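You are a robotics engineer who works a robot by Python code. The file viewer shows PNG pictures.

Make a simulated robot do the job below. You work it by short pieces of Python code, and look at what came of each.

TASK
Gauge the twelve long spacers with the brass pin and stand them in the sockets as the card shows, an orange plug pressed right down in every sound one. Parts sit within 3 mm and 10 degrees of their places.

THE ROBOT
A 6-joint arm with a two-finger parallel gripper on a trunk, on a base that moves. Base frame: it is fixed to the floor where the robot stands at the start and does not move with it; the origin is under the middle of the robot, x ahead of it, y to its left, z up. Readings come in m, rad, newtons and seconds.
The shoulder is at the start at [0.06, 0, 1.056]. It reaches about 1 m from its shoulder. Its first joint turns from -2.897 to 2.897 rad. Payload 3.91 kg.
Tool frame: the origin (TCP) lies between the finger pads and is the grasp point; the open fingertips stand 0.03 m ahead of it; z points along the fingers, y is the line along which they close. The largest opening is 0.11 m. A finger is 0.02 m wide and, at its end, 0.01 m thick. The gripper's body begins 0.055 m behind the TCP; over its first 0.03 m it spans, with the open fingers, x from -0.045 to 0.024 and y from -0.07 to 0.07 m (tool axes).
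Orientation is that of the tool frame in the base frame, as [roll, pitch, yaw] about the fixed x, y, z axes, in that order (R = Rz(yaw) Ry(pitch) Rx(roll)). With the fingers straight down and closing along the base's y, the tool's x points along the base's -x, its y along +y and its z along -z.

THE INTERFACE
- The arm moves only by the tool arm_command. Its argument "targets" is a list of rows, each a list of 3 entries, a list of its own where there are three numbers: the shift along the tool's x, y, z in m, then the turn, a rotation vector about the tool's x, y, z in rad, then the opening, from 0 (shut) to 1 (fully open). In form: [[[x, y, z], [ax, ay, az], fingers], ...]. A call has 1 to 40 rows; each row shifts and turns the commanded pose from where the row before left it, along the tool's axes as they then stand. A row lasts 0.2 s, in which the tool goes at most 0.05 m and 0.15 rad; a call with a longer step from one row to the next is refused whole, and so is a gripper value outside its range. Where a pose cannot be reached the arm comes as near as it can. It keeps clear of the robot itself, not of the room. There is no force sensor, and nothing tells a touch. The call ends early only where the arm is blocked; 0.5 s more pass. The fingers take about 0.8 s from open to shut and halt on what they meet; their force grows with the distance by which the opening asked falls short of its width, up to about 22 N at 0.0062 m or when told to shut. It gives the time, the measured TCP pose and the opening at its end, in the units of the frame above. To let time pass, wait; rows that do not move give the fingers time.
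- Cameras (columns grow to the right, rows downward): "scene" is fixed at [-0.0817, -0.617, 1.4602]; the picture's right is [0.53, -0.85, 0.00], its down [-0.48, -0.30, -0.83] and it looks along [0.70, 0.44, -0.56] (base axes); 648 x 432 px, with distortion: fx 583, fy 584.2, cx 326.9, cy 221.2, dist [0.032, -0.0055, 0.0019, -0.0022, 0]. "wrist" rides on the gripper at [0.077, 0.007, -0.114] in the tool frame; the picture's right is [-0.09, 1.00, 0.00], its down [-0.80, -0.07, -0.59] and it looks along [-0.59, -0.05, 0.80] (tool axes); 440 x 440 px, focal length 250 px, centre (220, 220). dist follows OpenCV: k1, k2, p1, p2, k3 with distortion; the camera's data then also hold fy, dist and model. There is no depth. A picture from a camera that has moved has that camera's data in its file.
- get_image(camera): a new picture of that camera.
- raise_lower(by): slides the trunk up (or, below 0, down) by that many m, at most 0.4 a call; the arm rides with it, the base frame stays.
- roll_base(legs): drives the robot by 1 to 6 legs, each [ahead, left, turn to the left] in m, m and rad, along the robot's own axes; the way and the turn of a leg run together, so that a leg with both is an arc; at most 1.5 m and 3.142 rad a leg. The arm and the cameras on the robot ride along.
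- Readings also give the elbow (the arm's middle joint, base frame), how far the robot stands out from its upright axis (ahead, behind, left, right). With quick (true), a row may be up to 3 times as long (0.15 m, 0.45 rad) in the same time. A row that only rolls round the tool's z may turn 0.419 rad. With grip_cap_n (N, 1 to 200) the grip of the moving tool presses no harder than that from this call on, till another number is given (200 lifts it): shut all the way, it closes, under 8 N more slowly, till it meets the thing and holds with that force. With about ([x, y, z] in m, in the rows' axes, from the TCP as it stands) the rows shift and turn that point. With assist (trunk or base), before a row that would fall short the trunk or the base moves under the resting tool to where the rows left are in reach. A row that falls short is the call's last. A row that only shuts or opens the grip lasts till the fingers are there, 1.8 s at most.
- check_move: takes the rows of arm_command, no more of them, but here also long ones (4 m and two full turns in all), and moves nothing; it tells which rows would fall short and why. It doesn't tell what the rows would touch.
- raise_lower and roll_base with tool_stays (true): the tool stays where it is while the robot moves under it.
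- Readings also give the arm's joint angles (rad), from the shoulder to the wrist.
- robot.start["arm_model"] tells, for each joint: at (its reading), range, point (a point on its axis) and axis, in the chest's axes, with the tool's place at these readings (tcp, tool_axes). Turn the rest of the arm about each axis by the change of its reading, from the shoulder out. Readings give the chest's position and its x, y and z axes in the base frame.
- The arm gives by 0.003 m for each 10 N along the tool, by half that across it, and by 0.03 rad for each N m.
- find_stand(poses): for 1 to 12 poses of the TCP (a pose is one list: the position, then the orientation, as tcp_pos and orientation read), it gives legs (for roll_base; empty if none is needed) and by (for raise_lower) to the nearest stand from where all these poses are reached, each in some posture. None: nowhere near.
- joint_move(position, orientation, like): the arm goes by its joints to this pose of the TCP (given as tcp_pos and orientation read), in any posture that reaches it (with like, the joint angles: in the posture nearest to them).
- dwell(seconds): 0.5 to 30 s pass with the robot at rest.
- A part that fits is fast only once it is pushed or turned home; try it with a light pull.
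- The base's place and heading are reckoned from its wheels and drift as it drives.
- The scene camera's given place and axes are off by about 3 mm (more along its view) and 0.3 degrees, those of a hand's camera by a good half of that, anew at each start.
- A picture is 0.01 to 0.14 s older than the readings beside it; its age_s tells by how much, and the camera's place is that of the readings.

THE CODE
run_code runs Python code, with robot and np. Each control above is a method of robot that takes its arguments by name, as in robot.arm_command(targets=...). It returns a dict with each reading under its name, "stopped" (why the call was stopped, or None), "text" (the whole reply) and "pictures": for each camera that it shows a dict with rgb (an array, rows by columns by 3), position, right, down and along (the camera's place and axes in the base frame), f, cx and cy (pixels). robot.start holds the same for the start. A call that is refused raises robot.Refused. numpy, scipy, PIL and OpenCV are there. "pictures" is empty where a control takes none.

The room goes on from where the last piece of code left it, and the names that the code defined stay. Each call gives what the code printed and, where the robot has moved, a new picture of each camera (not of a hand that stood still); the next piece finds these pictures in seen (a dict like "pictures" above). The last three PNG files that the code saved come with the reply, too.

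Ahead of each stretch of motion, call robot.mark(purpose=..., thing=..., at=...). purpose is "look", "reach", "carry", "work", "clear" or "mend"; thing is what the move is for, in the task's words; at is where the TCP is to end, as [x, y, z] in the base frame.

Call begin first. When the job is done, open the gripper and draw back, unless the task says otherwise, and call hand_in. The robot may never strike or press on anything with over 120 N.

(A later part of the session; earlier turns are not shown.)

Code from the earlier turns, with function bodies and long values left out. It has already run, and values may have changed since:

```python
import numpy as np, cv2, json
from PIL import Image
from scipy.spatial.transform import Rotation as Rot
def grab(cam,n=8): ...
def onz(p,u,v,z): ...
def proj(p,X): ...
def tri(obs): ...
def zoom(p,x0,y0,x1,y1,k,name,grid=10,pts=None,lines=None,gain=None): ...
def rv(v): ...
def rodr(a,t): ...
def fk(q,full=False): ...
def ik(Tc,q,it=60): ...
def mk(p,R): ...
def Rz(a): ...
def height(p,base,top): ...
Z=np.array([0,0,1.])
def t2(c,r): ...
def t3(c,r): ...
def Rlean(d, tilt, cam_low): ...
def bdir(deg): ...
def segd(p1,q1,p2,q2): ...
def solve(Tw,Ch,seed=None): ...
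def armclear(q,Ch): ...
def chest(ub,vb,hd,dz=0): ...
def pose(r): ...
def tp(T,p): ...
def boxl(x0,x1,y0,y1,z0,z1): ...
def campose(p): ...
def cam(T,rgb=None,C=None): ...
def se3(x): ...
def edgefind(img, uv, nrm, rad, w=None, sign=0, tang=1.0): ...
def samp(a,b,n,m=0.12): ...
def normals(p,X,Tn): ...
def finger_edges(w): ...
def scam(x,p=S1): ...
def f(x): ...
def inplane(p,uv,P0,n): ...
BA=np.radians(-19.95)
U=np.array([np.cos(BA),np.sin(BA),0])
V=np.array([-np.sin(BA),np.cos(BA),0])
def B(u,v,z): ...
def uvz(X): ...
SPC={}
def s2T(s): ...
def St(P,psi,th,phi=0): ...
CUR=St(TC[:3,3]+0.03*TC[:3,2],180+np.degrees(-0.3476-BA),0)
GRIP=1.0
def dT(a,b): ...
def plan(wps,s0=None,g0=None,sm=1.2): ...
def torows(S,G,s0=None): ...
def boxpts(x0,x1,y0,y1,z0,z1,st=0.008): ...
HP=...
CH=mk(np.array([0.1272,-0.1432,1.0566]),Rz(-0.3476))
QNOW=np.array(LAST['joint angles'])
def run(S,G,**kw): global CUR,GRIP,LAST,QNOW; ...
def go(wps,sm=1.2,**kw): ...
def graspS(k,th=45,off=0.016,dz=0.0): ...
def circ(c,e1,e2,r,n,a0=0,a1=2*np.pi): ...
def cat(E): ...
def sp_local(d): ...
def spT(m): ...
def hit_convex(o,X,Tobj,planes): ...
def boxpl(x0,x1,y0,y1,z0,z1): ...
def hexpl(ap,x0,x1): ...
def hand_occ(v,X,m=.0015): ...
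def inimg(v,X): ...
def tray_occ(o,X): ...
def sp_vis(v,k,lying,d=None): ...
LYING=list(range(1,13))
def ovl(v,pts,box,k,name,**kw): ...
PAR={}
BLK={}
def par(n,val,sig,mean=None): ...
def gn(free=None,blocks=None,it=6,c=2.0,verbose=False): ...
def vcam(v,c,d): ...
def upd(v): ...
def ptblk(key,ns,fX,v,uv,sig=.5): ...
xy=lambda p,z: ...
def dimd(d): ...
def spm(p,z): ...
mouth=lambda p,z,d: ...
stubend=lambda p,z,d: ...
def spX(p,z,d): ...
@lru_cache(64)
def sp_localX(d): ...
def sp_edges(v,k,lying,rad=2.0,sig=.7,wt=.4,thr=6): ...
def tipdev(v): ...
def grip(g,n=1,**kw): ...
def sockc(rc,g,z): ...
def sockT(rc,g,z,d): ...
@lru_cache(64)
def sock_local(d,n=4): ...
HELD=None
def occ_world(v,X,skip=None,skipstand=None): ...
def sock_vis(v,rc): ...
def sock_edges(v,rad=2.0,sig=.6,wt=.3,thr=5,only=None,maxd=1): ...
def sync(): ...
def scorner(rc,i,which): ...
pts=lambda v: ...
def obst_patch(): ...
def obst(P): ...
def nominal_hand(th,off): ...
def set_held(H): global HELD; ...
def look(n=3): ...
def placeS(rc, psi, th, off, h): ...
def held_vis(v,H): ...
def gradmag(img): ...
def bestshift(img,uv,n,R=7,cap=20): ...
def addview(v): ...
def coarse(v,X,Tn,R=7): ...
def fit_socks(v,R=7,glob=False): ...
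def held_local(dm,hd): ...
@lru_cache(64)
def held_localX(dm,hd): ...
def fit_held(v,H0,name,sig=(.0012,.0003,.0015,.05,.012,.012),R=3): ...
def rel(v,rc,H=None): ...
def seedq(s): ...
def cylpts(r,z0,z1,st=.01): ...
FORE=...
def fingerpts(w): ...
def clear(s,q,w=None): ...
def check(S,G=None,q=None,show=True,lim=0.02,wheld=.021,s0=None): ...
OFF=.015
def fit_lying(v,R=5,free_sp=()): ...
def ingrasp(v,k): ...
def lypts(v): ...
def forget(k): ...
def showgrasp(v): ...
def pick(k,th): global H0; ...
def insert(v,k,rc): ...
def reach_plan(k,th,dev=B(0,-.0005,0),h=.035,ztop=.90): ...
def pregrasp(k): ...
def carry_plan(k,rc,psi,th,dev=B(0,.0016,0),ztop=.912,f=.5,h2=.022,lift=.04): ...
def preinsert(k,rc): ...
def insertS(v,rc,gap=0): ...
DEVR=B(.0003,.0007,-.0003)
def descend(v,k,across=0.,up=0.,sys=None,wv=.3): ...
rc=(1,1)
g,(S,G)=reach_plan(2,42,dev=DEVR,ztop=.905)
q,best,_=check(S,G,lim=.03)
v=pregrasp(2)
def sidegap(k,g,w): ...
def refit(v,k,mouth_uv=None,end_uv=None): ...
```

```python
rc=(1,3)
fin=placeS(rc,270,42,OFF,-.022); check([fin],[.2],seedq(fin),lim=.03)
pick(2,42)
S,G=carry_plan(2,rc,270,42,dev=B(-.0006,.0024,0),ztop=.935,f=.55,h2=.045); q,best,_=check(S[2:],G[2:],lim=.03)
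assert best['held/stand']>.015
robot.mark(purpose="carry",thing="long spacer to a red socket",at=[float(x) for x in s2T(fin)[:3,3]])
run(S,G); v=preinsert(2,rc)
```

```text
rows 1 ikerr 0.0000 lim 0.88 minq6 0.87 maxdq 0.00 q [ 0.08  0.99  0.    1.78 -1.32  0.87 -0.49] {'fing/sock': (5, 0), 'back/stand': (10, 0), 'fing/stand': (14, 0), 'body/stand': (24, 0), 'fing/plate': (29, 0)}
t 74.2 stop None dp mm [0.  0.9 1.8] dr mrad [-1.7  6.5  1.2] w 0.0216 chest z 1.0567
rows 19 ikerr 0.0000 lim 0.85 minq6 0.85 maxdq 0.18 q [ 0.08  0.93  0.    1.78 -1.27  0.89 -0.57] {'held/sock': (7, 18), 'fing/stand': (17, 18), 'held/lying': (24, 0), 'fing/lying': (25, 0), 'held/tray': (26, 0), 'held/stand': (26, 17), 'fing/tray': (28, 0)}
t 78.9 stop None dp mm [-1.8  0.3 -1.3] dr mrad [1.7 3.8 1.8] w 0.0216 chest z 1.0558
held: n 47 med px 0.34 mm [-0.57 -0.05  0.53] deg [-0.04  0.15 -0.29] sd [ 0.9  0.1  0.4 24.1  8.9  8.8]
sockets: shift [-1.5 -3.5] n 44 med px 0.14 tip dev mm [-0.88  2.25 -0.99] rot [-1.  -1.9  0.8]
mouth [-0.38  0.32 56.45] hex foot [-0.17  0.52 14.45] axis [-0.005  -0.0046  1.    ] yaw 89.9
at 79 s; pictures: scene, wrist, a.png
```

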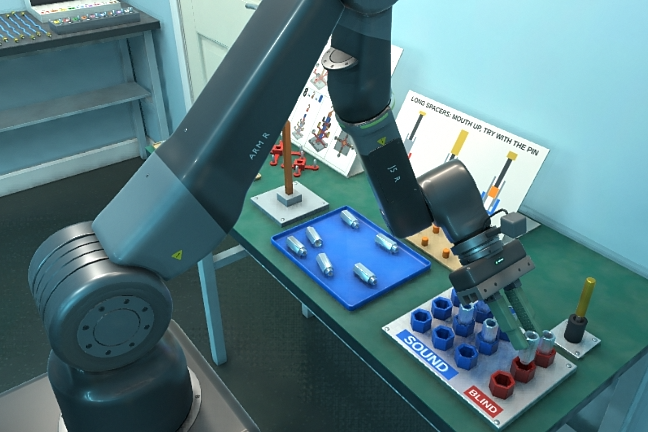

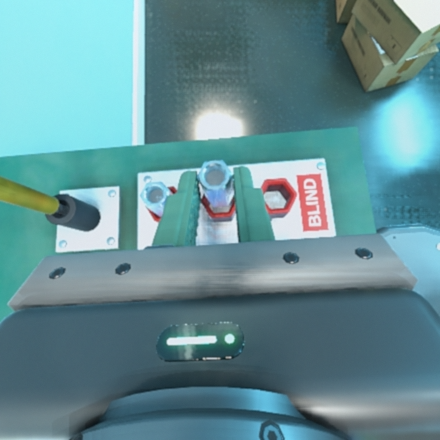

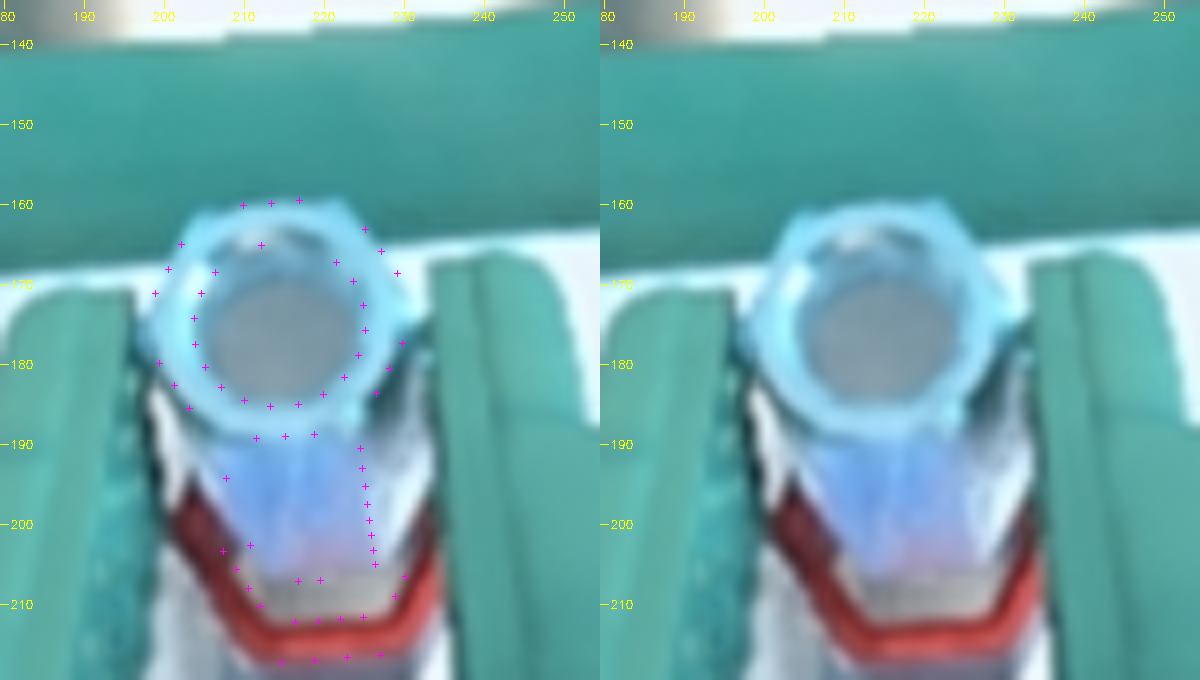

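```python
def reach_plan(k,th,dev=None,h=.035,ztop=.90,lift=.03,back=.015,f=.5,h2=.02,g_open=None):
    g=graspS(k,th,OFF); g[:3]-=DEVR if dev is None else dev; above=g.copy(); above[2]+=h
    lean=-bdir(CUR[3]); out=CUR.copy(); out[:3]+=lift*Z+back*lean
    m2=above.copy(); m2[2]+=h2; mid=out+(m2-out)*f; mid[2]=ztop
    return g,plan([(out,.4),(mid,.9,g_open),(m2,.85),(above,.3)])
insert(v,2,rc)
g,(S,G)=reach_plan(3,42,ztop=.915,lift=.045,back=.01); q,best,_=check(S[3:],G[3:],lim=.03); check([g],[GRIP],q); print(sidegap(3,g,.027))
assert min(b for k_,b in best.items())>.012
robot.mark(purpose="reach",thing="long spacer",at=[float(x) for x in s2T(g)[:3,3]])
run(S,G); v=pregrasp(3)
```

```text
t 80.1 stop None dp mm [-2.3  0.2  1.7] dr mrad [2.8 3.1 1.6] w 0.0216 chest z 1.0559
sockets: shift [0.  1.5] n 56 med px 0.26 tip dev mm [-0.71  1.9   1.35] rot [-0.2 -0.6 -0.5]
seated: mouth [ 0.04 -0.45 29.35] foot [  0.23  -0.32 -12.65]
t 80.9 stop None dp mm [-3.6 -1.  -1. ] dr mrad [-0.2  1.1  0.8] w 0.0265 chest z 1.0557
rows 16 ikerr 0.0000 lim 0.81 minq6 0.66 maxdq 0.24 q [-0.2   0.83  0.    1.71  1.3   0.66 -2.19] {'fing/lying': (19, 15), 'fing/tray': (26, 15)}
rows 1 ikerr 0.0000 lim 0.69 minq6 0.65 maxdq 0.12 q [-0.18  0.92  0.    1.69  1.38  0.65 -2.31] {'fing/tray': (-9, 0), 'fing/lying': (2, 0), 'fing/table': (7, 0)}
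{4: np.float64(3.3)}
t 85.3 stop None dp mm [-3.6  0.4 -0.4] dr mrad [4.3 0.8 1.8] w 0.0265 chest z 1.0537
lying: shift [-3.  -0.5] n 200 tip dev mm [-1.67  0.52 -0.13] rot [ 1.2 -1.8  1.1]
tips in spacer frame (along, across, up) mm [-14.3  -1.8  35.2] yaw err deg -0.3
at 85 s; pictures: scene, wrist, a.png
```

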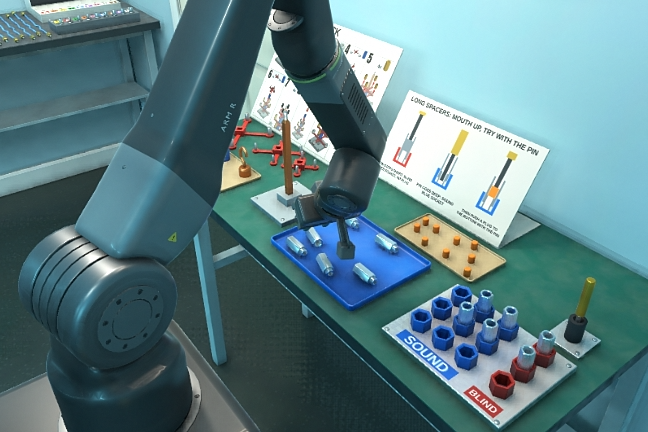

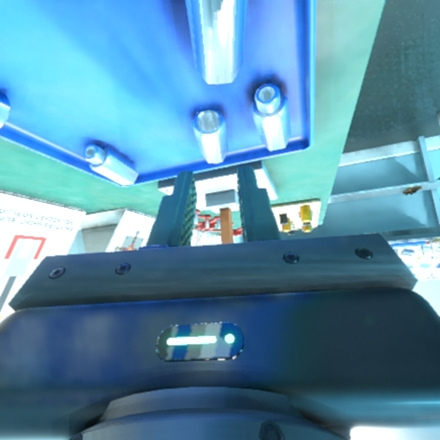

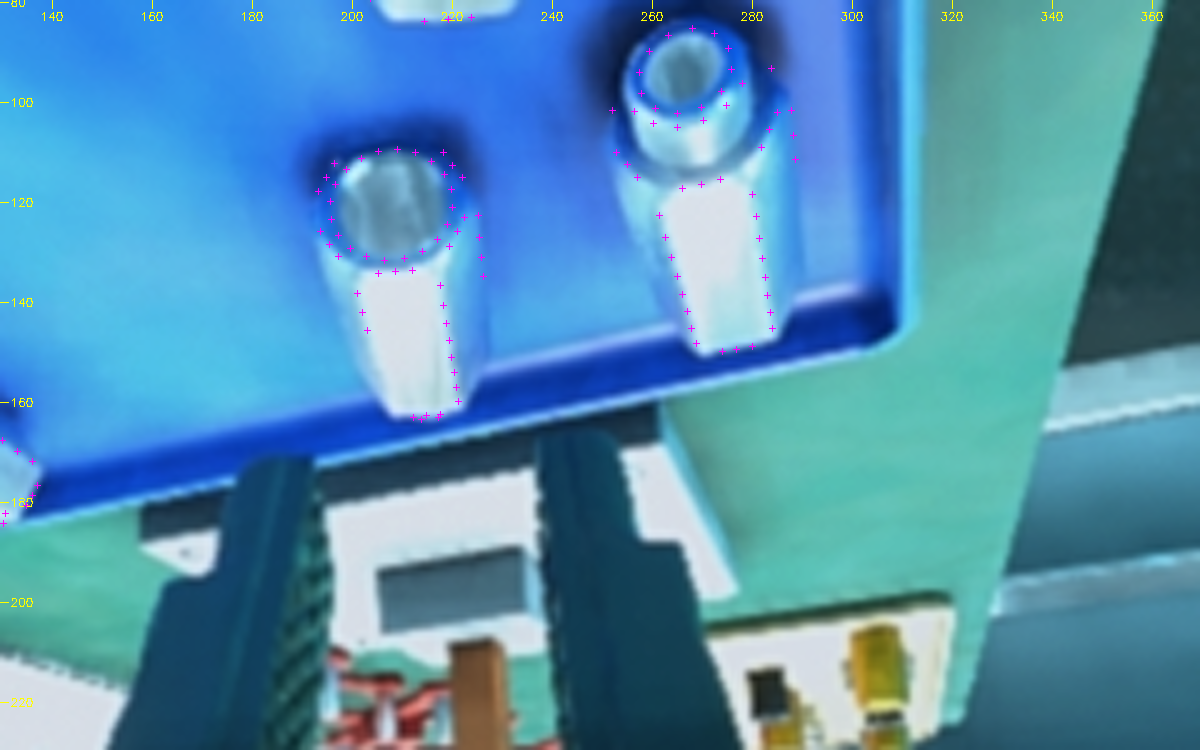

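```python
w=descend(v,3,across=.0003,wv=.6)
```

```text
t 86.6 stop None dp mm [-1.6  0.3 -0.9] dr mrad [4.3 0.8 1.8] w 0.0265 chest z 1.0537
lying: shift [2.5 0. ] n 187 tip dev mm [-0.57 -0.43 -0.1 ] rot [3.7 0.3 3.4]
tips in spacer frame (along, across, up) mm [-14.4   0.9   0.1] yaw err deg -0.5
at 87 s; pictures: scene, wrist, a.png, b.png
```

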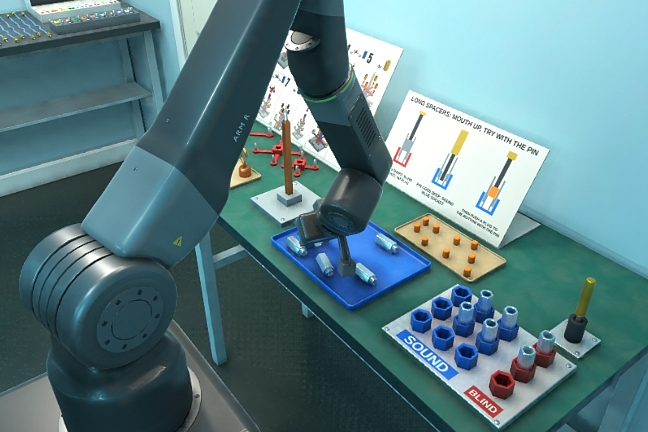

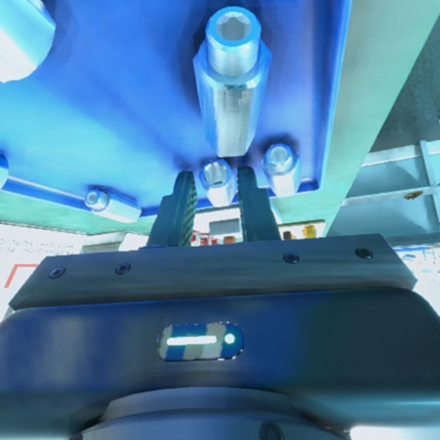

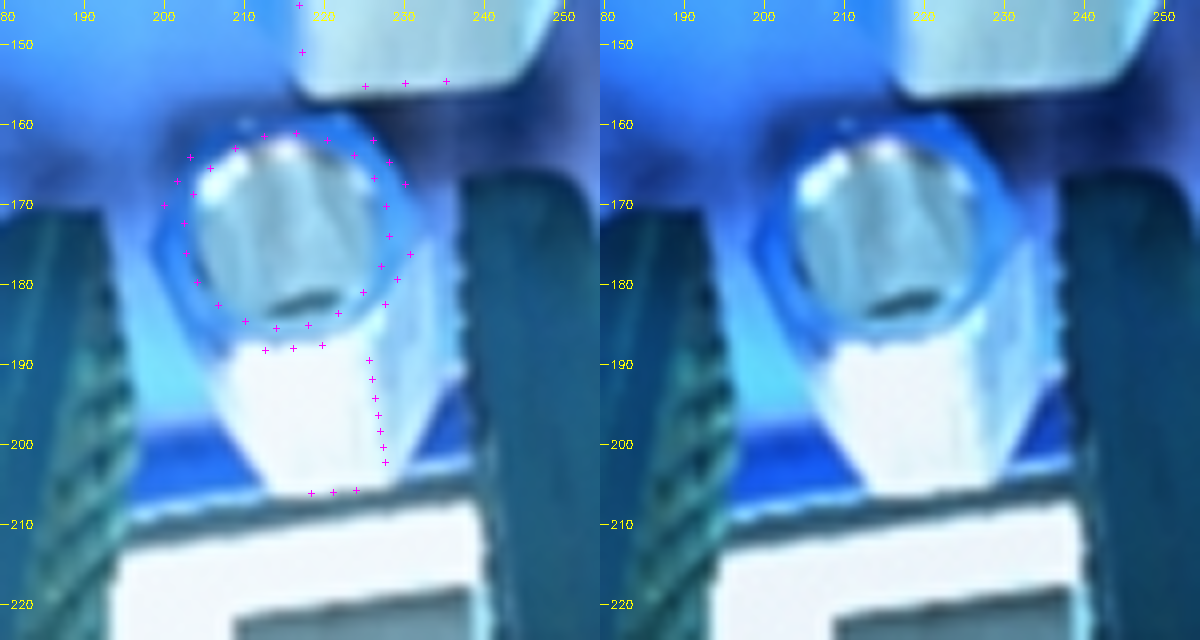

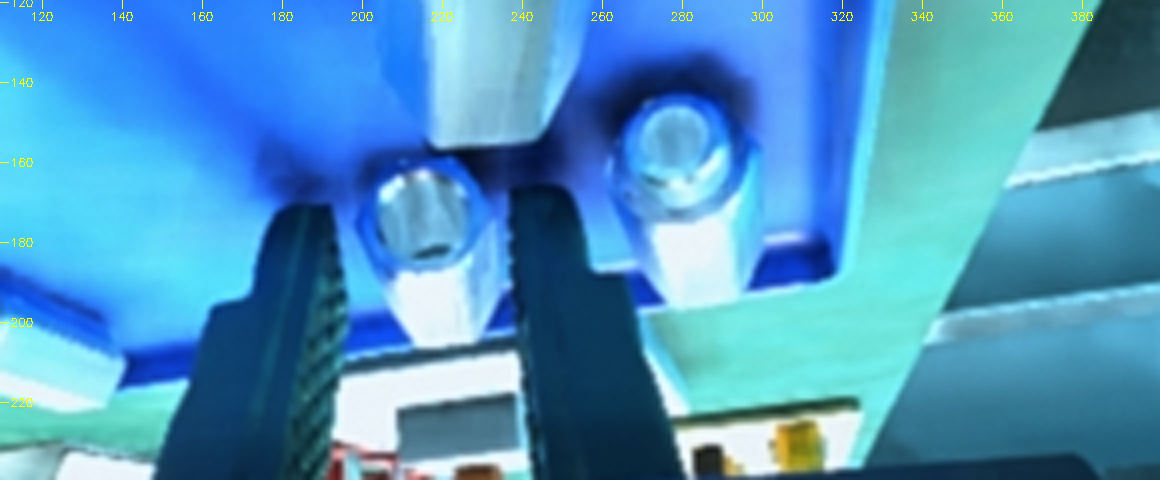

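```python
rc=(2,0)
fin=placeS(rc,270,42,OFF,-.022); check([fin],[.2],seedq(fin),lim=.03)
pick(3,42)
S,G=carry_plan(3,rc,270,42,dev=B(-.0006,.0018,0)); q,best,_=check(S[2:],G[2:],lim=.04)
assert best['held/stand']>.015 and best['fore/post']>.03
robot.mark(purpose="carry",thing="long spacer to a blue socket",at=[float(x) for x in s2T(fin)[:3,3]])
run(S,G); v=preinsert(3,rc)
```

```text
rows 1 ikerr 0.0000 lim 0.94 minq6 1.06 maxdq 0.00 q [-0.26  1.05  0.    1.58 -0.96  1.06 -0.58] {'fing/sock': (5, 0), 'fing/plate': (29, 0)}
t 87.4 stop None dp mm [-2.6  0.  -0.1] dr mrad [ 2.4  1.3 -2.2] w 0.0212 chest z 1.0537
rows 18 ikerr 0.0000 lim 0.68 minq6 0.64 maxdq 0.26 q [-0.26  0.99  0.    1.58 -0.94  1.09 -0.63] {'held/sock': (7, 17), 'fing/lying': (22, 0), 'held/tray': (24, 0), 'held/stand': (25, 16), 'fing/tray': (26, 0), 'held/lying': (26, 0), 'held/plate': (31, 17), 'fing/sock': (35, 17), 'fing/stand': (36, 17), 'held/table': (40, 0)}
t 91.7 stop None dp mm [-0.9  2.4 -0.3] dr mrad [ 2.8  1.1 -1.2] w 0.0212 chest z 1.0537
held: n 49 med px 0.31 mm [-0.04  0.01  1.59] deg [-2.44 -0.36 -0.24] sd [ 0.9  0.1  0.3 23.6  7.5  8.4]
sockets: shift [-1.  -2.5] n 268 med px 0.18 tip dev mm [-0.3   2.96  0.17] rot [-0.9 -1.1  3.9]
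mouth [ 0.23  2.81 58.13] hex foot [ 0.5   2.59 16.13] axis [-0.0064  0.0052  1.    ] yaw 87.4
at 92 s; pictures: scene, wrist, a.png
```

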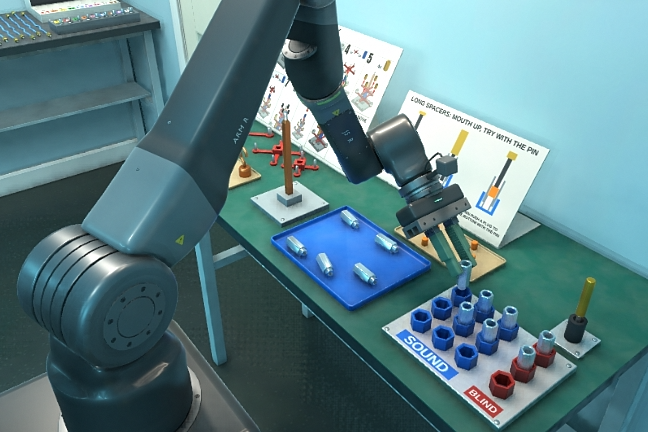

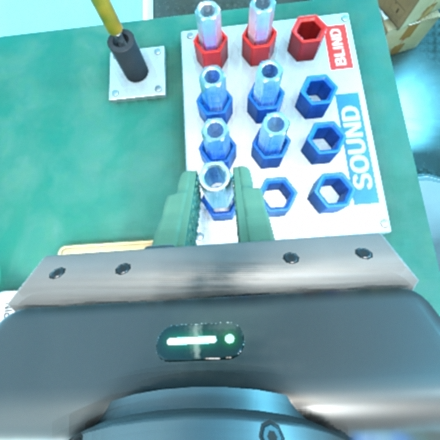

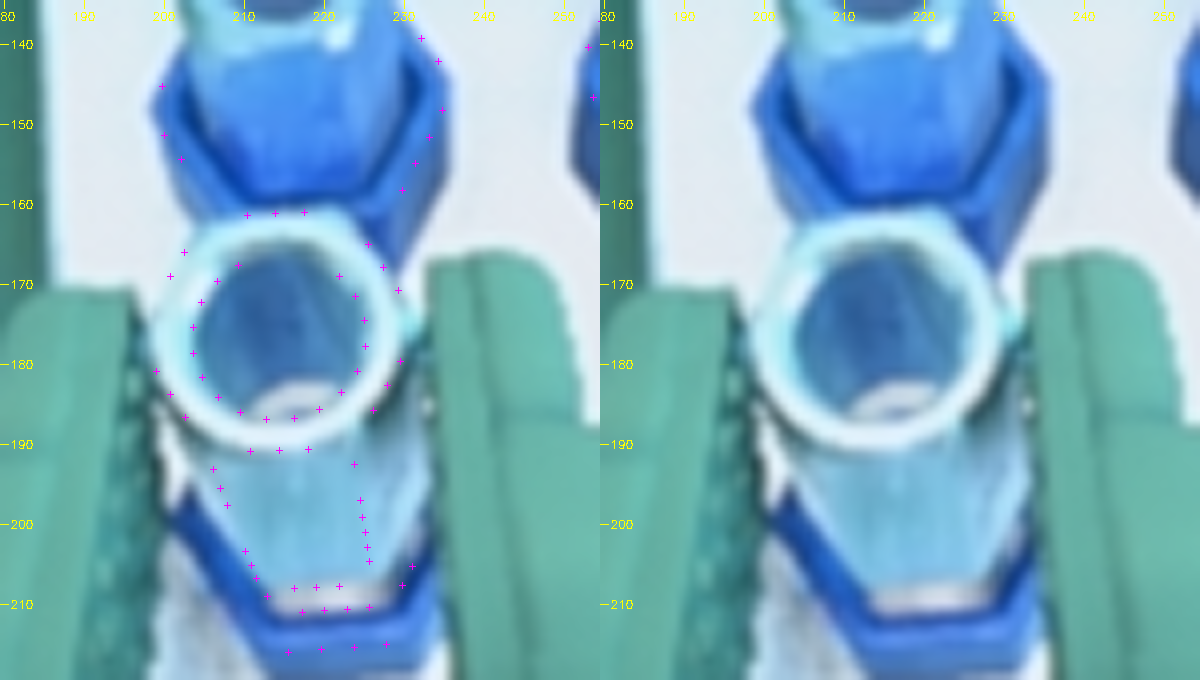

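```python
insert(v,3,rc)
RB0=Rlean(U,0,True)
def R2s(R,P,psi_near):
    e=Rot.from_matrix(Rz(-BA)@R@(Rz(-BA)@RB0).T).as_euler('ZXY',degrees=True)
    psi=e[0]+360*np.round((psi_near-e[0])/360); s=St(P,psi,e[2],e[1]); assert np.abs(s2T(s)[:3,:3]-R).max()<1e-6; return s
def rollpath(sa,sb,roll,n=8,zs=None):
    # keep the tool axis moving straight from a to b while rolling about it by about 'roll' degrees
    Ra=s2T(sa)[:3,:3];Rb=s2T(sb)[:3,:3]; rest=Rot.from_matrix(Rb@(Ra@Rz(np.radians(roll))).T).as_rotvec(); out=[];psi=sa[3]
    for t in np.arange(1,n+1)/n:
        P=sa[:3]+(sb[:3]-sa[:3])*t
        if zs: P[2]+=zs*np.sin(np.pi*t)
        s=R2s(rv(rest*t)@Ra@Rz(np.radians(roll)*t),P,psi); psi=s[3]; out.append(s)
    return out
DEVL=B(-.0003,.002,0)
g=graspS(11,45,OFF); g[:3]-=DEVL; above=g.copy(); above[2]+=.035; m2=above.copy(); m2[2]+=.02
out=CUR.copy(); out[:3]+=.035*Z+.02*V
W_=rollpath(out,m2,180,zs=.015); print(np.round(np.array(W_)[:,3:],1))
S,G=plan([(out,.4)]+[(s,.98) for s in W_]+[(above,.3)]); q,best,_=check(S[3:],G[3:],lim=.04); check([g],[GRIP],q,lim=.04); print(sidegap(11,g,.027))
```

```text
t 93.1 stop None dp mm [-2.1  1.5  2.7] dr mrad [ 2.8 -0.4 -1.6] w 0.0212 chest z 1.0537
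sockets: shift [-0.5  2.5] n 251 med px 0.18 tip dev mm [-0.61  2.68  1.63] rot [0.5 0.9 1.8]
seated: mouth [-0.48 -0.11 29.28] foot [ -0.23  -0.41 -12.72]
t 94.0 stop None dp mm [-1.7 -1.   0.8] dr mrad [ 2.8 -0.4 -1.6] w 0.0272 chest z 1.0537
[[254.2 -45.4  16.4]
 [235.4 -37.4  31.3]
 [210.6 -22.2  42.4]
 [179.2   0.   46.5]
 [148.1  21.7  41.8]
 [123.7  36.   30.4]
 [104.8  43.1  15.8]
 [ 88.4  45.    0. ]]
rows 27 ikerr 0.0000 lim 0.32 minq6 1.06 maxdq 0.14 q [-0.61  1.    0.    1.61 -0.67  1.16  2.69] {'fing/lying': (19, 26), 'fing/stand': (24, 0), 'fing/tray': (25, 26)}
rows 1 ikerr 0.0000 lim 0.27 minq6 1.11 maxdq 0.07 q [-0.61  1.08  0.    1.6  -0.69  1.11  2.73] {'fing/tray': (-10, 0), 'fing/lying': (3, 0), 'fing/table': (6, 0), 'body/lying': (32, 0), 'cam/tray': (32, 0), 'body/tray': (39, 0)}
{}
at 94 s; pictures: scene, wrist
```

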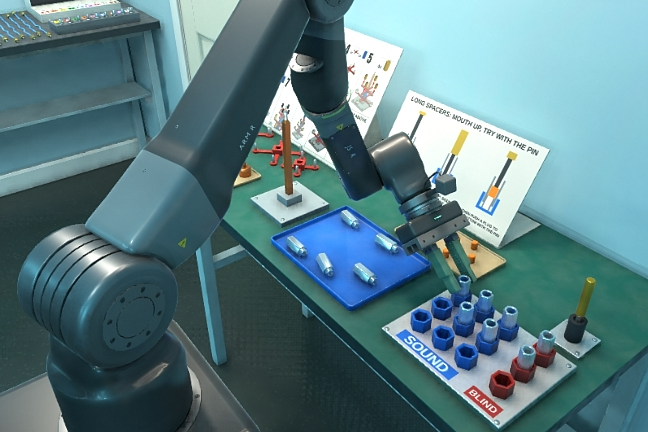

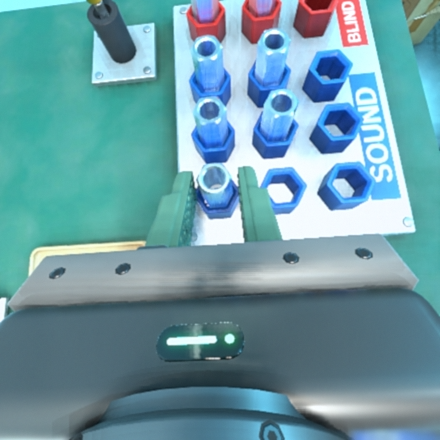

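```python
robot.mark(purpose="reach",thing="long spacer",at=[float(x) for x in s2T(g)[:3,3]])
run(S,G); v=pregrasp(11)
```

```text
t 100.9 stop None dp mm [-1.3 -2.2  2.6] dr mrad [ 3.5  3.2 -0.2] w 0.0272 chest z 1.0564
lying: shift [0.  0.5] n 159 tip dev mm [0.09 1.16 0.56] rot [ 2.3  1.9 -1.5]
tips in spacer frame (along, across, up) mm [-15.8  -0.4  35.6] yaw err deg -0.1
at 101 s; pictures: scene, wrist, a.png
```

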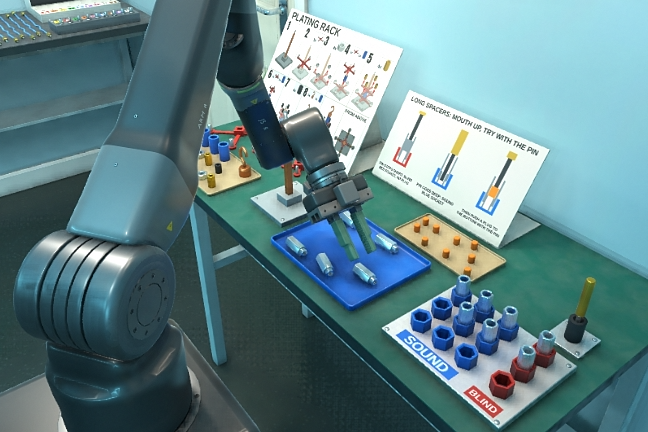

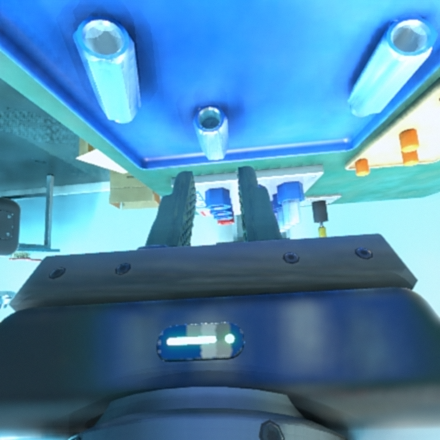

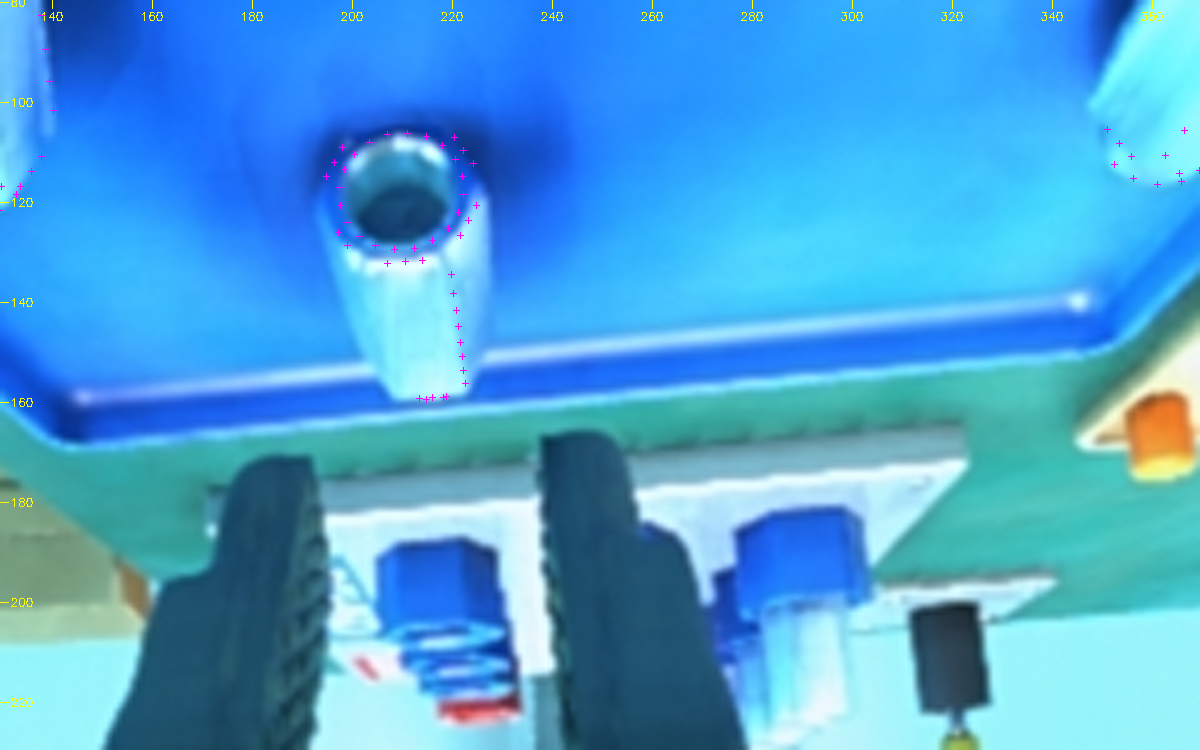

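```python
DEVL=B(0,.0013,0)
w=descend(v,11,up=.0005,sys=DEVL,wv=.5)
```

```text
t 102.2 stop None dp mm [-1.4 -3.  -1. ] dr mrad [ 1.5  3.9 -0.9] w 0.0272 chest z 1.0564
lying: shift [-1.5 -0.5] n 139 tip dev mm [0.54 1.17 0.93] rot [ 3.3  2.2 -0.8]
tips in spacer frame (along, across, up) mm [-15.4  -0.5   1.1] yaw err deg -0.1
at 102 s; pictures: scene, wrist, a.png, b.png
```

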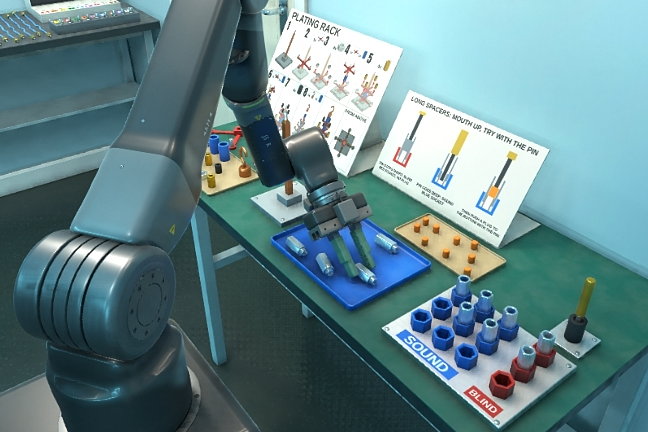

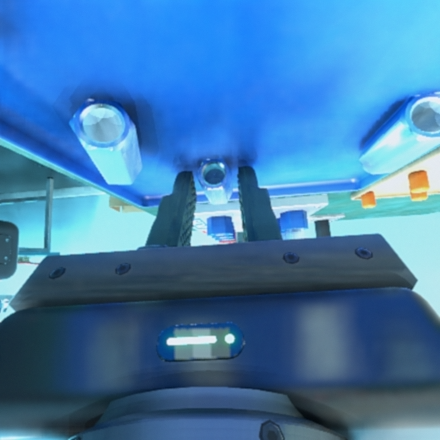

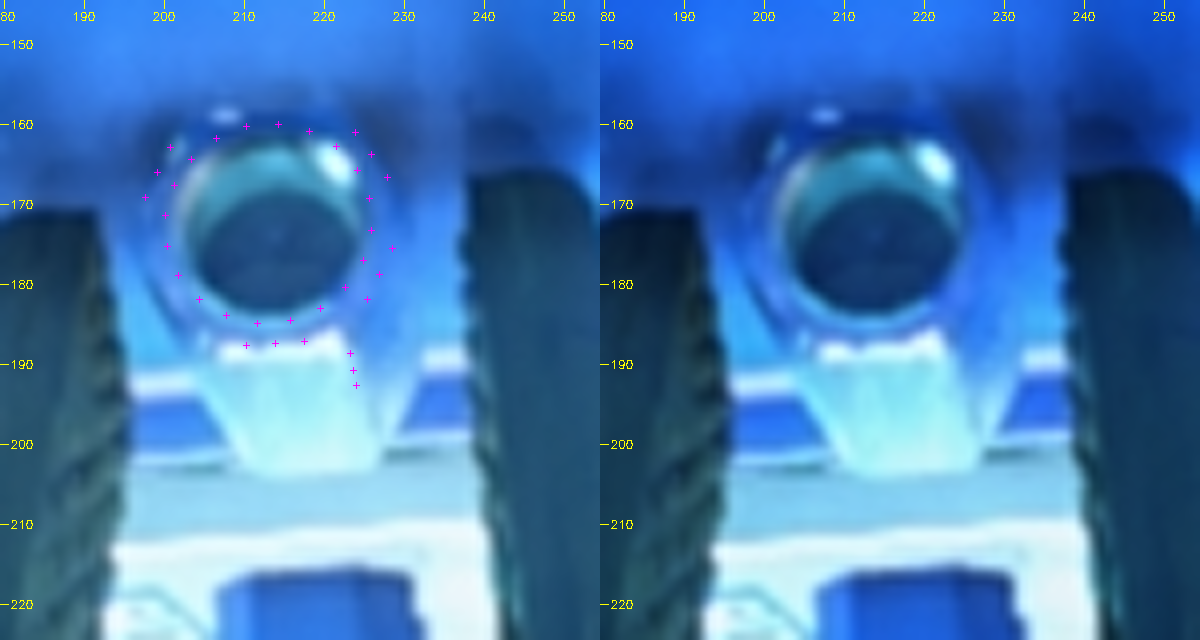

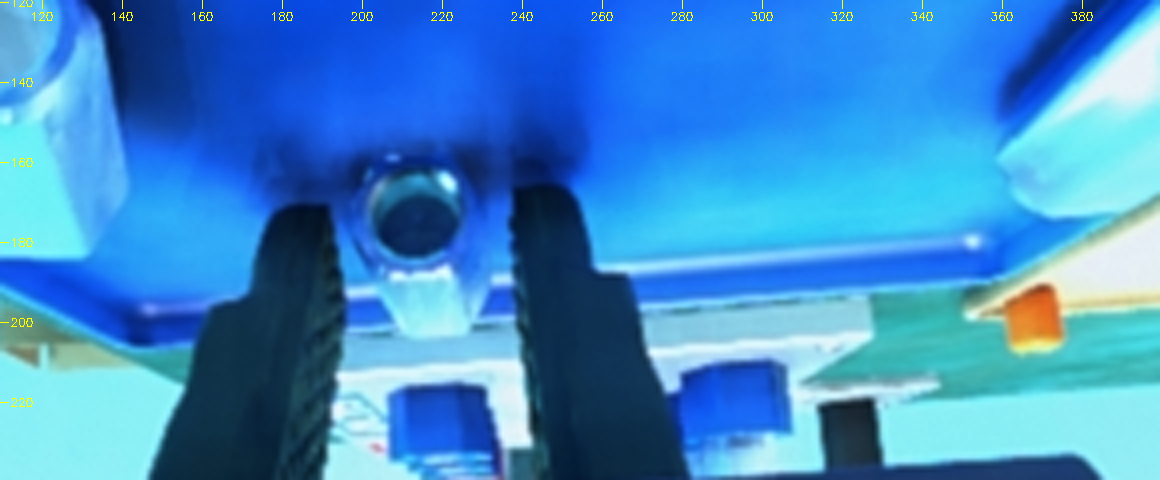

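```python
S5=grab('scene',2); SV5=scam(PAR['S'],S5)
_,ps,ax=fk(QNOW,True); ps=tp(CH,ps); ax=ax@CH[:3,:3].T; wc=ps[3]+ax[3]*((ps[4]-ps[3])@ax[3]); Tf=mk(wc,np.stack([ax[4],np.cross(ax[3],ax[4]),ax[3]],1))
def hull(P):
    uv=proj(SV5,P).astype(np.float32); h=cv2.convexHull(uv)[:,0]; return np.vstack([h,h[:1]])
zoom(S5,220,70,400,290,5,'c.png',gain=.6,grid=20,lines=[hull(tp(Tf,FORE[FORE[:,0]>-.0301])),hull(tp(Tf,FORE[FORE[:,0]<-.0301])),hull(tp(s2T(CUR),HP['back'])),proj(SV5,[[.754,.0134,.83],PAR['post']])])
rc=(0,3)
fin=placeS(rc,90,45,OFF,-.022); check([fin],[.2],seedq(fin),lim=.03)
pick(11,45)
S,G=carry_plan(11,rc,90,45,dev=B(-.0003,.001,0),ztop=.915,f=.5,h2=.03); q,best,_=check(S[2:],G[2:],lim=.04)
assert best['held/stand']>.015 and best['fore/post']>.03 and best['fing/stand']>.012
robot.mark(purpose="carry",thing="long spacer to a red socket",at=[float(x) for x in s2T(fin)[:3,3]])
run(S,G); v=preinsert(11,rc)
```

```text
rows 1 ikerr 0.0000 lim 0.55 minq6 1.46 maxdq 0.00 q [0.65 1.07 0.   1.18 0.6  1.46 0.67] {'fing/sock': (5, 0), 'fing/stand': (14, 0), 'fing/plate': (29, 0)}
t 103.0 stop None dp mm [-2.5 -1.6 -0.1] dr mrad [1.5 3.9 2.1] w 0.0217 chest z 1.0564
rows 18 ikerr 0.0000 lim 0.28 minq6 0.76 maxdq 0.26 q [0.65 1.02 0.   1.18 0.6  1.5  0.7 ] {'held/sock': (7, 17), 'fing/stand': (18, 17), 'held/tray': (25, 0), 'held/stand': (26, 16), 'fing/tray': (27, 0), 'held/plate': (31, 17), 'fing/sock': (35, 17), 'fing/lying': (36, 0), 'held/lying': (38, 0)}
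t 108.2 stop None dp mm [-2.4 -0.   0.7] dr mrad [5.6 0.3 3.7] w 0.0217 chest z 1.0556
held: n 48 med px 0.50 mm [ 1.16 -0.24  3.59] deg [-0.89  0.91 -0.39] sd [ 0.9  0.1  0.3 23.7  8.2  8.6]
sockets: shift [0.5 1.5] n 226 med px 0.20 tip dev mm [ 0.08  0.69 -0.08] rot [ 2.1  4.1 -0.7]
mouth [ 0.72 -3.79 59.07] hex foot [ 0.39 -4.29 17.07] axis [0.008  0.0118 0.9999] yaw -90.8
at 108 s; pictures: scene, wrist, c.png, a.png
```

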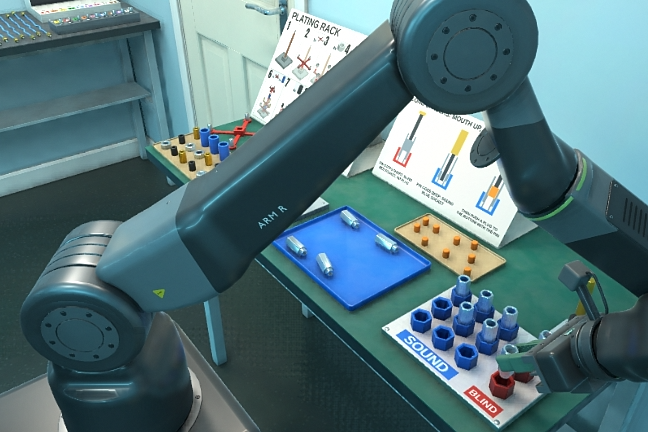

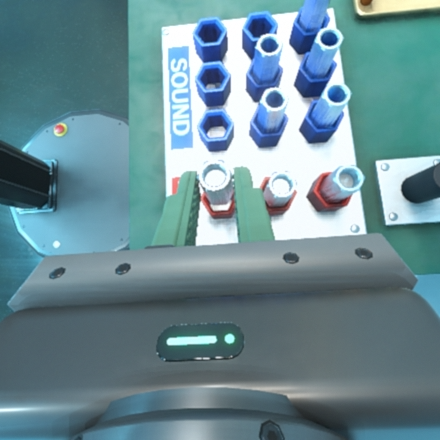

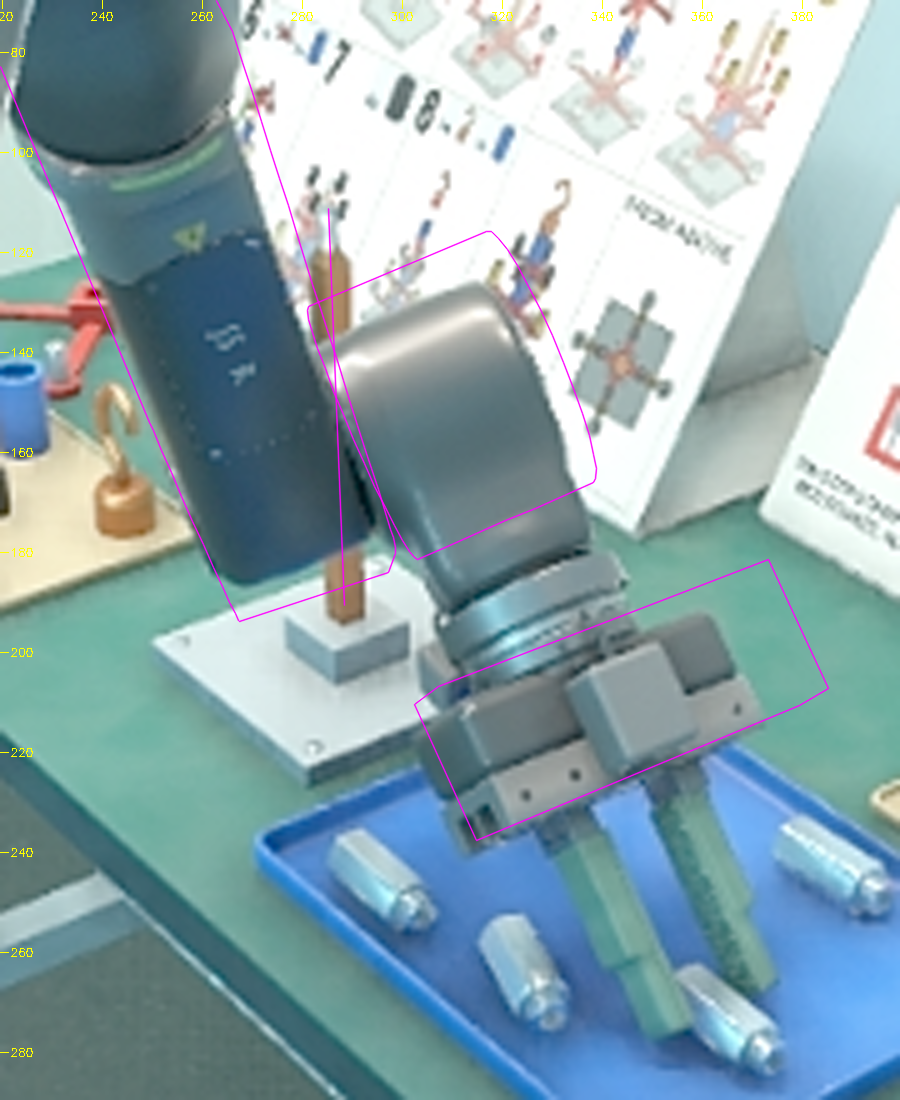

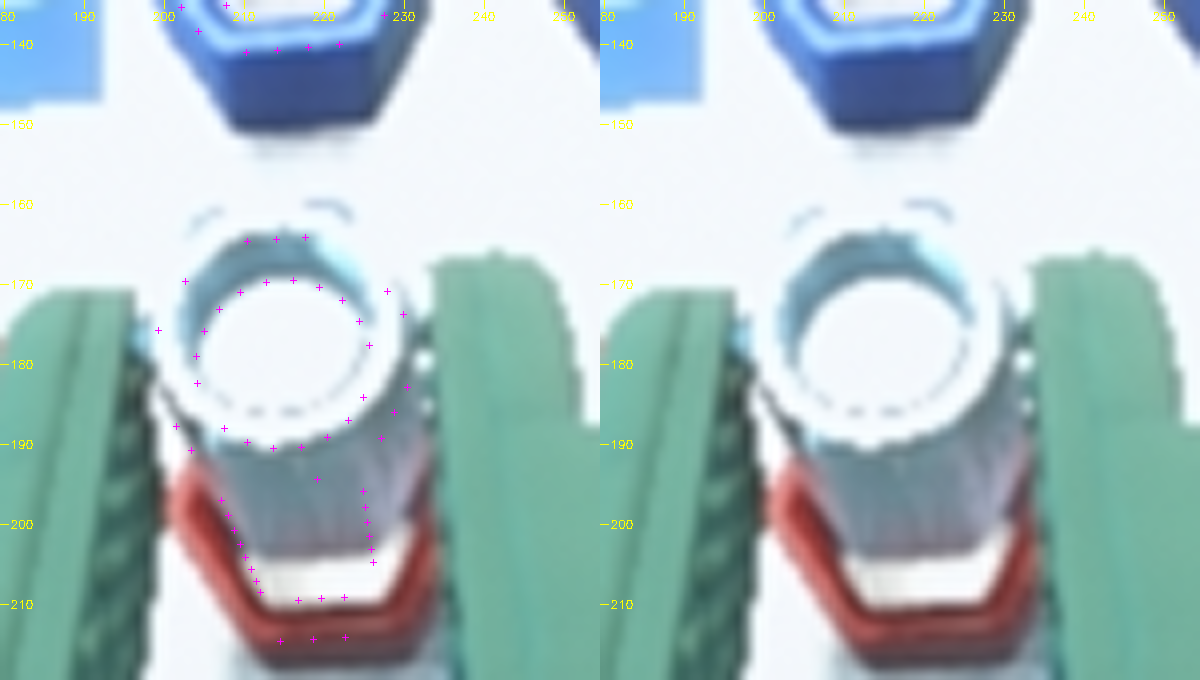

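```python
def refit_held(v,rc,init,R=0.5):
    BLK.pop('e_held_'+v['id'],None); nm='hr_%s_%d'%(v['id'],len(PAR)); par(nm,np.array(init,float),(.0012,.0003,.0015,.05,.012,.012))
    Hf=fit_held(v,H0,nm,R=R); set_held(Hf(PAR[nm])); v['held']=HELD; fit_socks(v,R=1)
    m,b,ax,yaw=rel(v,rc); print('mouth',m.round(2),'hex foot',b.round(2),'axis',ax.round(4),'yaw %.1f'%yaw)
    a=zoom(v,180,135,255,220,8,None,pts=np.vstack([v['heldpts'],pts(v)]),gain=3);b=zoom(v,180,135,255,220,8,None,gain=3); Image.fromarray(np.hstack([a,b])).save('a.png')
refit_held(v,rc,[0,0,.0005,0,0,0])
```

```text
held: n 41 med px 0.66 mm [0.62 0.07 0.6 ] deg [-0.8  -0.31  0.28] sd [ 1.   0.2  0.3 24.1  7.5  9. ]
sockets: shift [0. 0.] n 227 med px 0.20 tip dev mm [ 0.08  0.68 -0.07] rot [ 2.1  4.1 -0.7]
mouth [ 0.27 -1.05 58.55] hex foot [ 0.43 -0.65 16.55] axis [-0.004  -0.0094  0.9999] yaw -90.7
at 108 s; pictures: a.png
```

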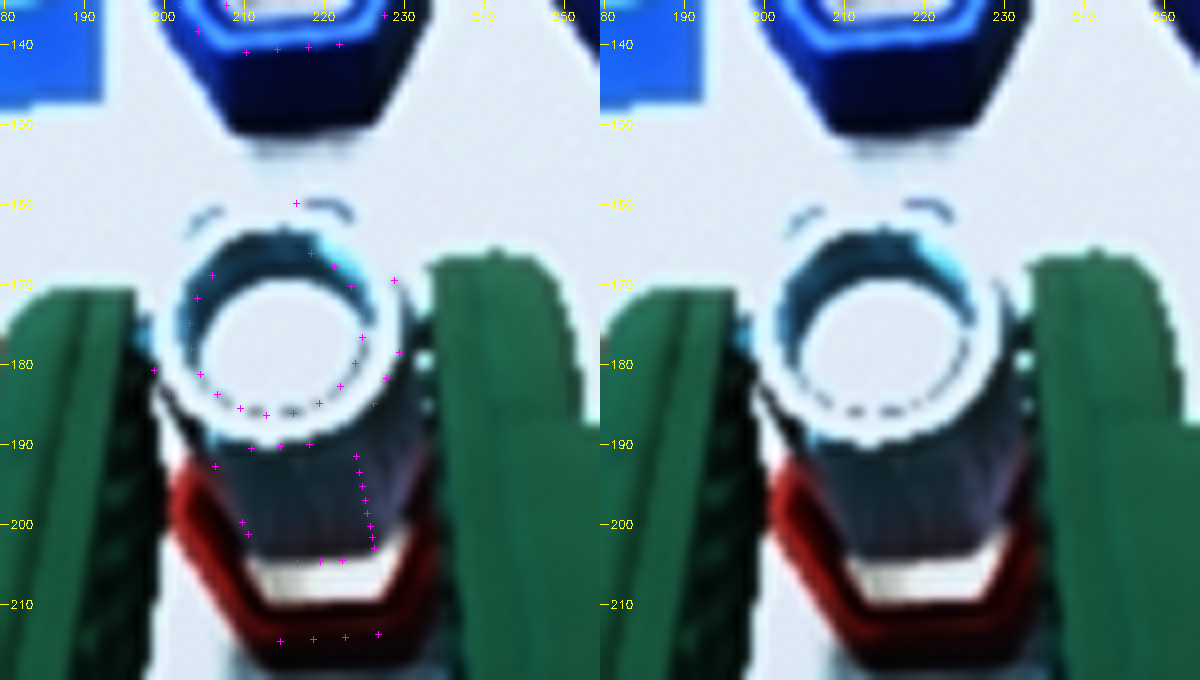

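```python
def insertS(v,rc,gap=0):
    m,b,ax,yaw=rel(v,rc); e=(m*0.35+b*0.65)*1e-3
    s1=CUR.copy(); s1[:3]-=e[0]*U+e[1]*V; s1[2]-=max(0,m[2]*1e-3-.05-.002)
    s2=s1.copy(); s2[2]=CUR[2]-(m[2]*1e-3-0.7*tipdev(v)[2]+.0002-.0283)
    return s1,s2
insert(v,11,rc)
DEVL=B(.0003,.0012,.0005)
g,(S,G)=reach_plan(8,35,dev=DEVL,ztop=.91,lift=.045,back=.01); q,best,_=check(S[3:],G[3:],lim=.045); check([g],[GRIP],q,lim=.045); print(sidegap(8,g,.027))
for rc_,psi,th in (((0,0),30,35),((0,0),90,35),((0,1),30,30),((0,1),90,30),((0,2),30,22),((0,2),30,30),((1,0),90,45),((1,0),30,35)):
    fin=placeS(rc_,psi,th,OFF,-.022); print(rc_,psi,th,end=' '); check([fin],[.027/.11],seedq(fin),lim=.03)
```

```text
t 109.7 stop None dp mm [-3.1 -0.4  1.2] dr mrad [5.6 0.4 0.8] w 0.0217 chest z 1.0556
sockets: shift [1.  0.5] n 168 med px 0.19 tip dev mm [-0.63  0.58  0.81] rot [ 2.4  4.6 -0.1]
seated: mouth [-0.81 -0.36 28.93] foot [ -0.67   0.06 -13.07]
t 110.5 stop None dp mm [-3.  -0.6  1.3] dr mrad [5.6 1.8 2.2] w 0.0265 chest z 1.0556
rows 15 ikerr 0.0000 lim 0.23 minq6 0.74 maxdq 0.29 q [-0.66  0.97  0.    1.53 -0.34  1.2   2.78] {'fing/lying': (19, 14), 'fing/stand': (25, 0), 'fing/tray': (26, 14), 'fore/post': (35, 14), 'fing/table': (42, 14)}
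rows 1 ikerr 0.0000 lim 0.20 minq6 1.14 maxdq 0.07 q [-0.66  1.04  0.    1.52 -0.35  1.14  2.8 ] {'fing/tray': (-9, 0), 'fing/lying': (3, 0), 'fing/table': (7, 0), 'fore/post': (31, 0), 'body/lying': (45, 0)}
{}
(0, 0) 30 35 rows 1 ikerr 0.0000 lim 0.73 minq6 0.86 maxdq 0.00 q [0.62 0.92 0.   1.92 1.78 0.86 0.37] {'fing/sock': (4, 0), 'fing/plate': (28, 0)}
(0, 0) 90 35 rows 1 ikerr 0.0000 lim 0.64 minq6 1.37 maxdq 0.00 q [0.47 1.04 0.   1.4  0.84 1.37 0.63] {'back/stand': (-3, 0), 'fing/sock': (4, 0), 'fing/stand': (8, 0), 'body/stand': (13, 0), 'back/sock': (24, 0), 'fing/plate': (28, 0)}
(0, 1) 30 30 rows 1 ikerr 0.0000 lim 0.81 minq6 0.98 maxdq 0.00 q [0.74 0.97 0.   1.84 1.68 0.98 0.38] {'fing/sock': (4, 0), 'fing/stand': (24, 0), 'fing/plate': (27, 0), 'back/stand': (30, 0)}
(0, 1) 90 30 rows 1 ikerr 0.0000 lim 0.49 minq6 1.51 maxdq 0.00 q [0.56 1.11 0.   1.29 0.82 1.51 0.61] {'back/stand': (-4, 0), 'fing/sock': (4, 0), 'fing/stand': (7, 0), 'body/stand': (11, 0), 'back/sock': (16, 0), 'neck/stand': (25, 0), 'fing/plate': (27, 0)}
(0, 2) 30 22 rows 1 ikerr 0.0000 lim 0.86 minq6 1.15 maxdq 0.00 q [0.86 1.06 0.   1.74 1.61 1.15 0.37] {'fing/sock': (3, 0), 'fing/stand': (16, 0), 'back/plate': (26, 0), 'fing/plate': (27, 0)}
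(0, 2) 30 30 rows 1 ikerr 0.0000 lim 0.90 minq6 1.00 maxdq 0.00 q [0.81 0.98 0.   1.76 1.56 1.   0.48] {'fing/sock': (4, 0), 'fing/stand': (16, 0), 'fing/plate': (27, 0)}
(1, 0) 90 45 rows 1 ikerr 0.0000 lim 0.75 minq6 1.26 maxdq 0.00 q [0.38 1.   0.   1.34 0.76 1.26 0.78] {'fing/sock': (5, 0), 'fing/stand': (9, 0), 'back/stand': (14, 0), 'body/stand': (27, 0), 'fing/plate': (29, 0)}
(1, 0) 30 35 rows 1 ikerr 0.0000 lim 0.84 minq6 0.82 maxdq 0.00 q [0.54 0.92 0.   1.81 1.77 0.82 0.49] {'fing/stand': (1, 0), 'fing/sock': (4, 0), 'back/sock': (24, 0), 'fing/plate': (28, 0)}
at 111 s; pictures: scene, wrist
```

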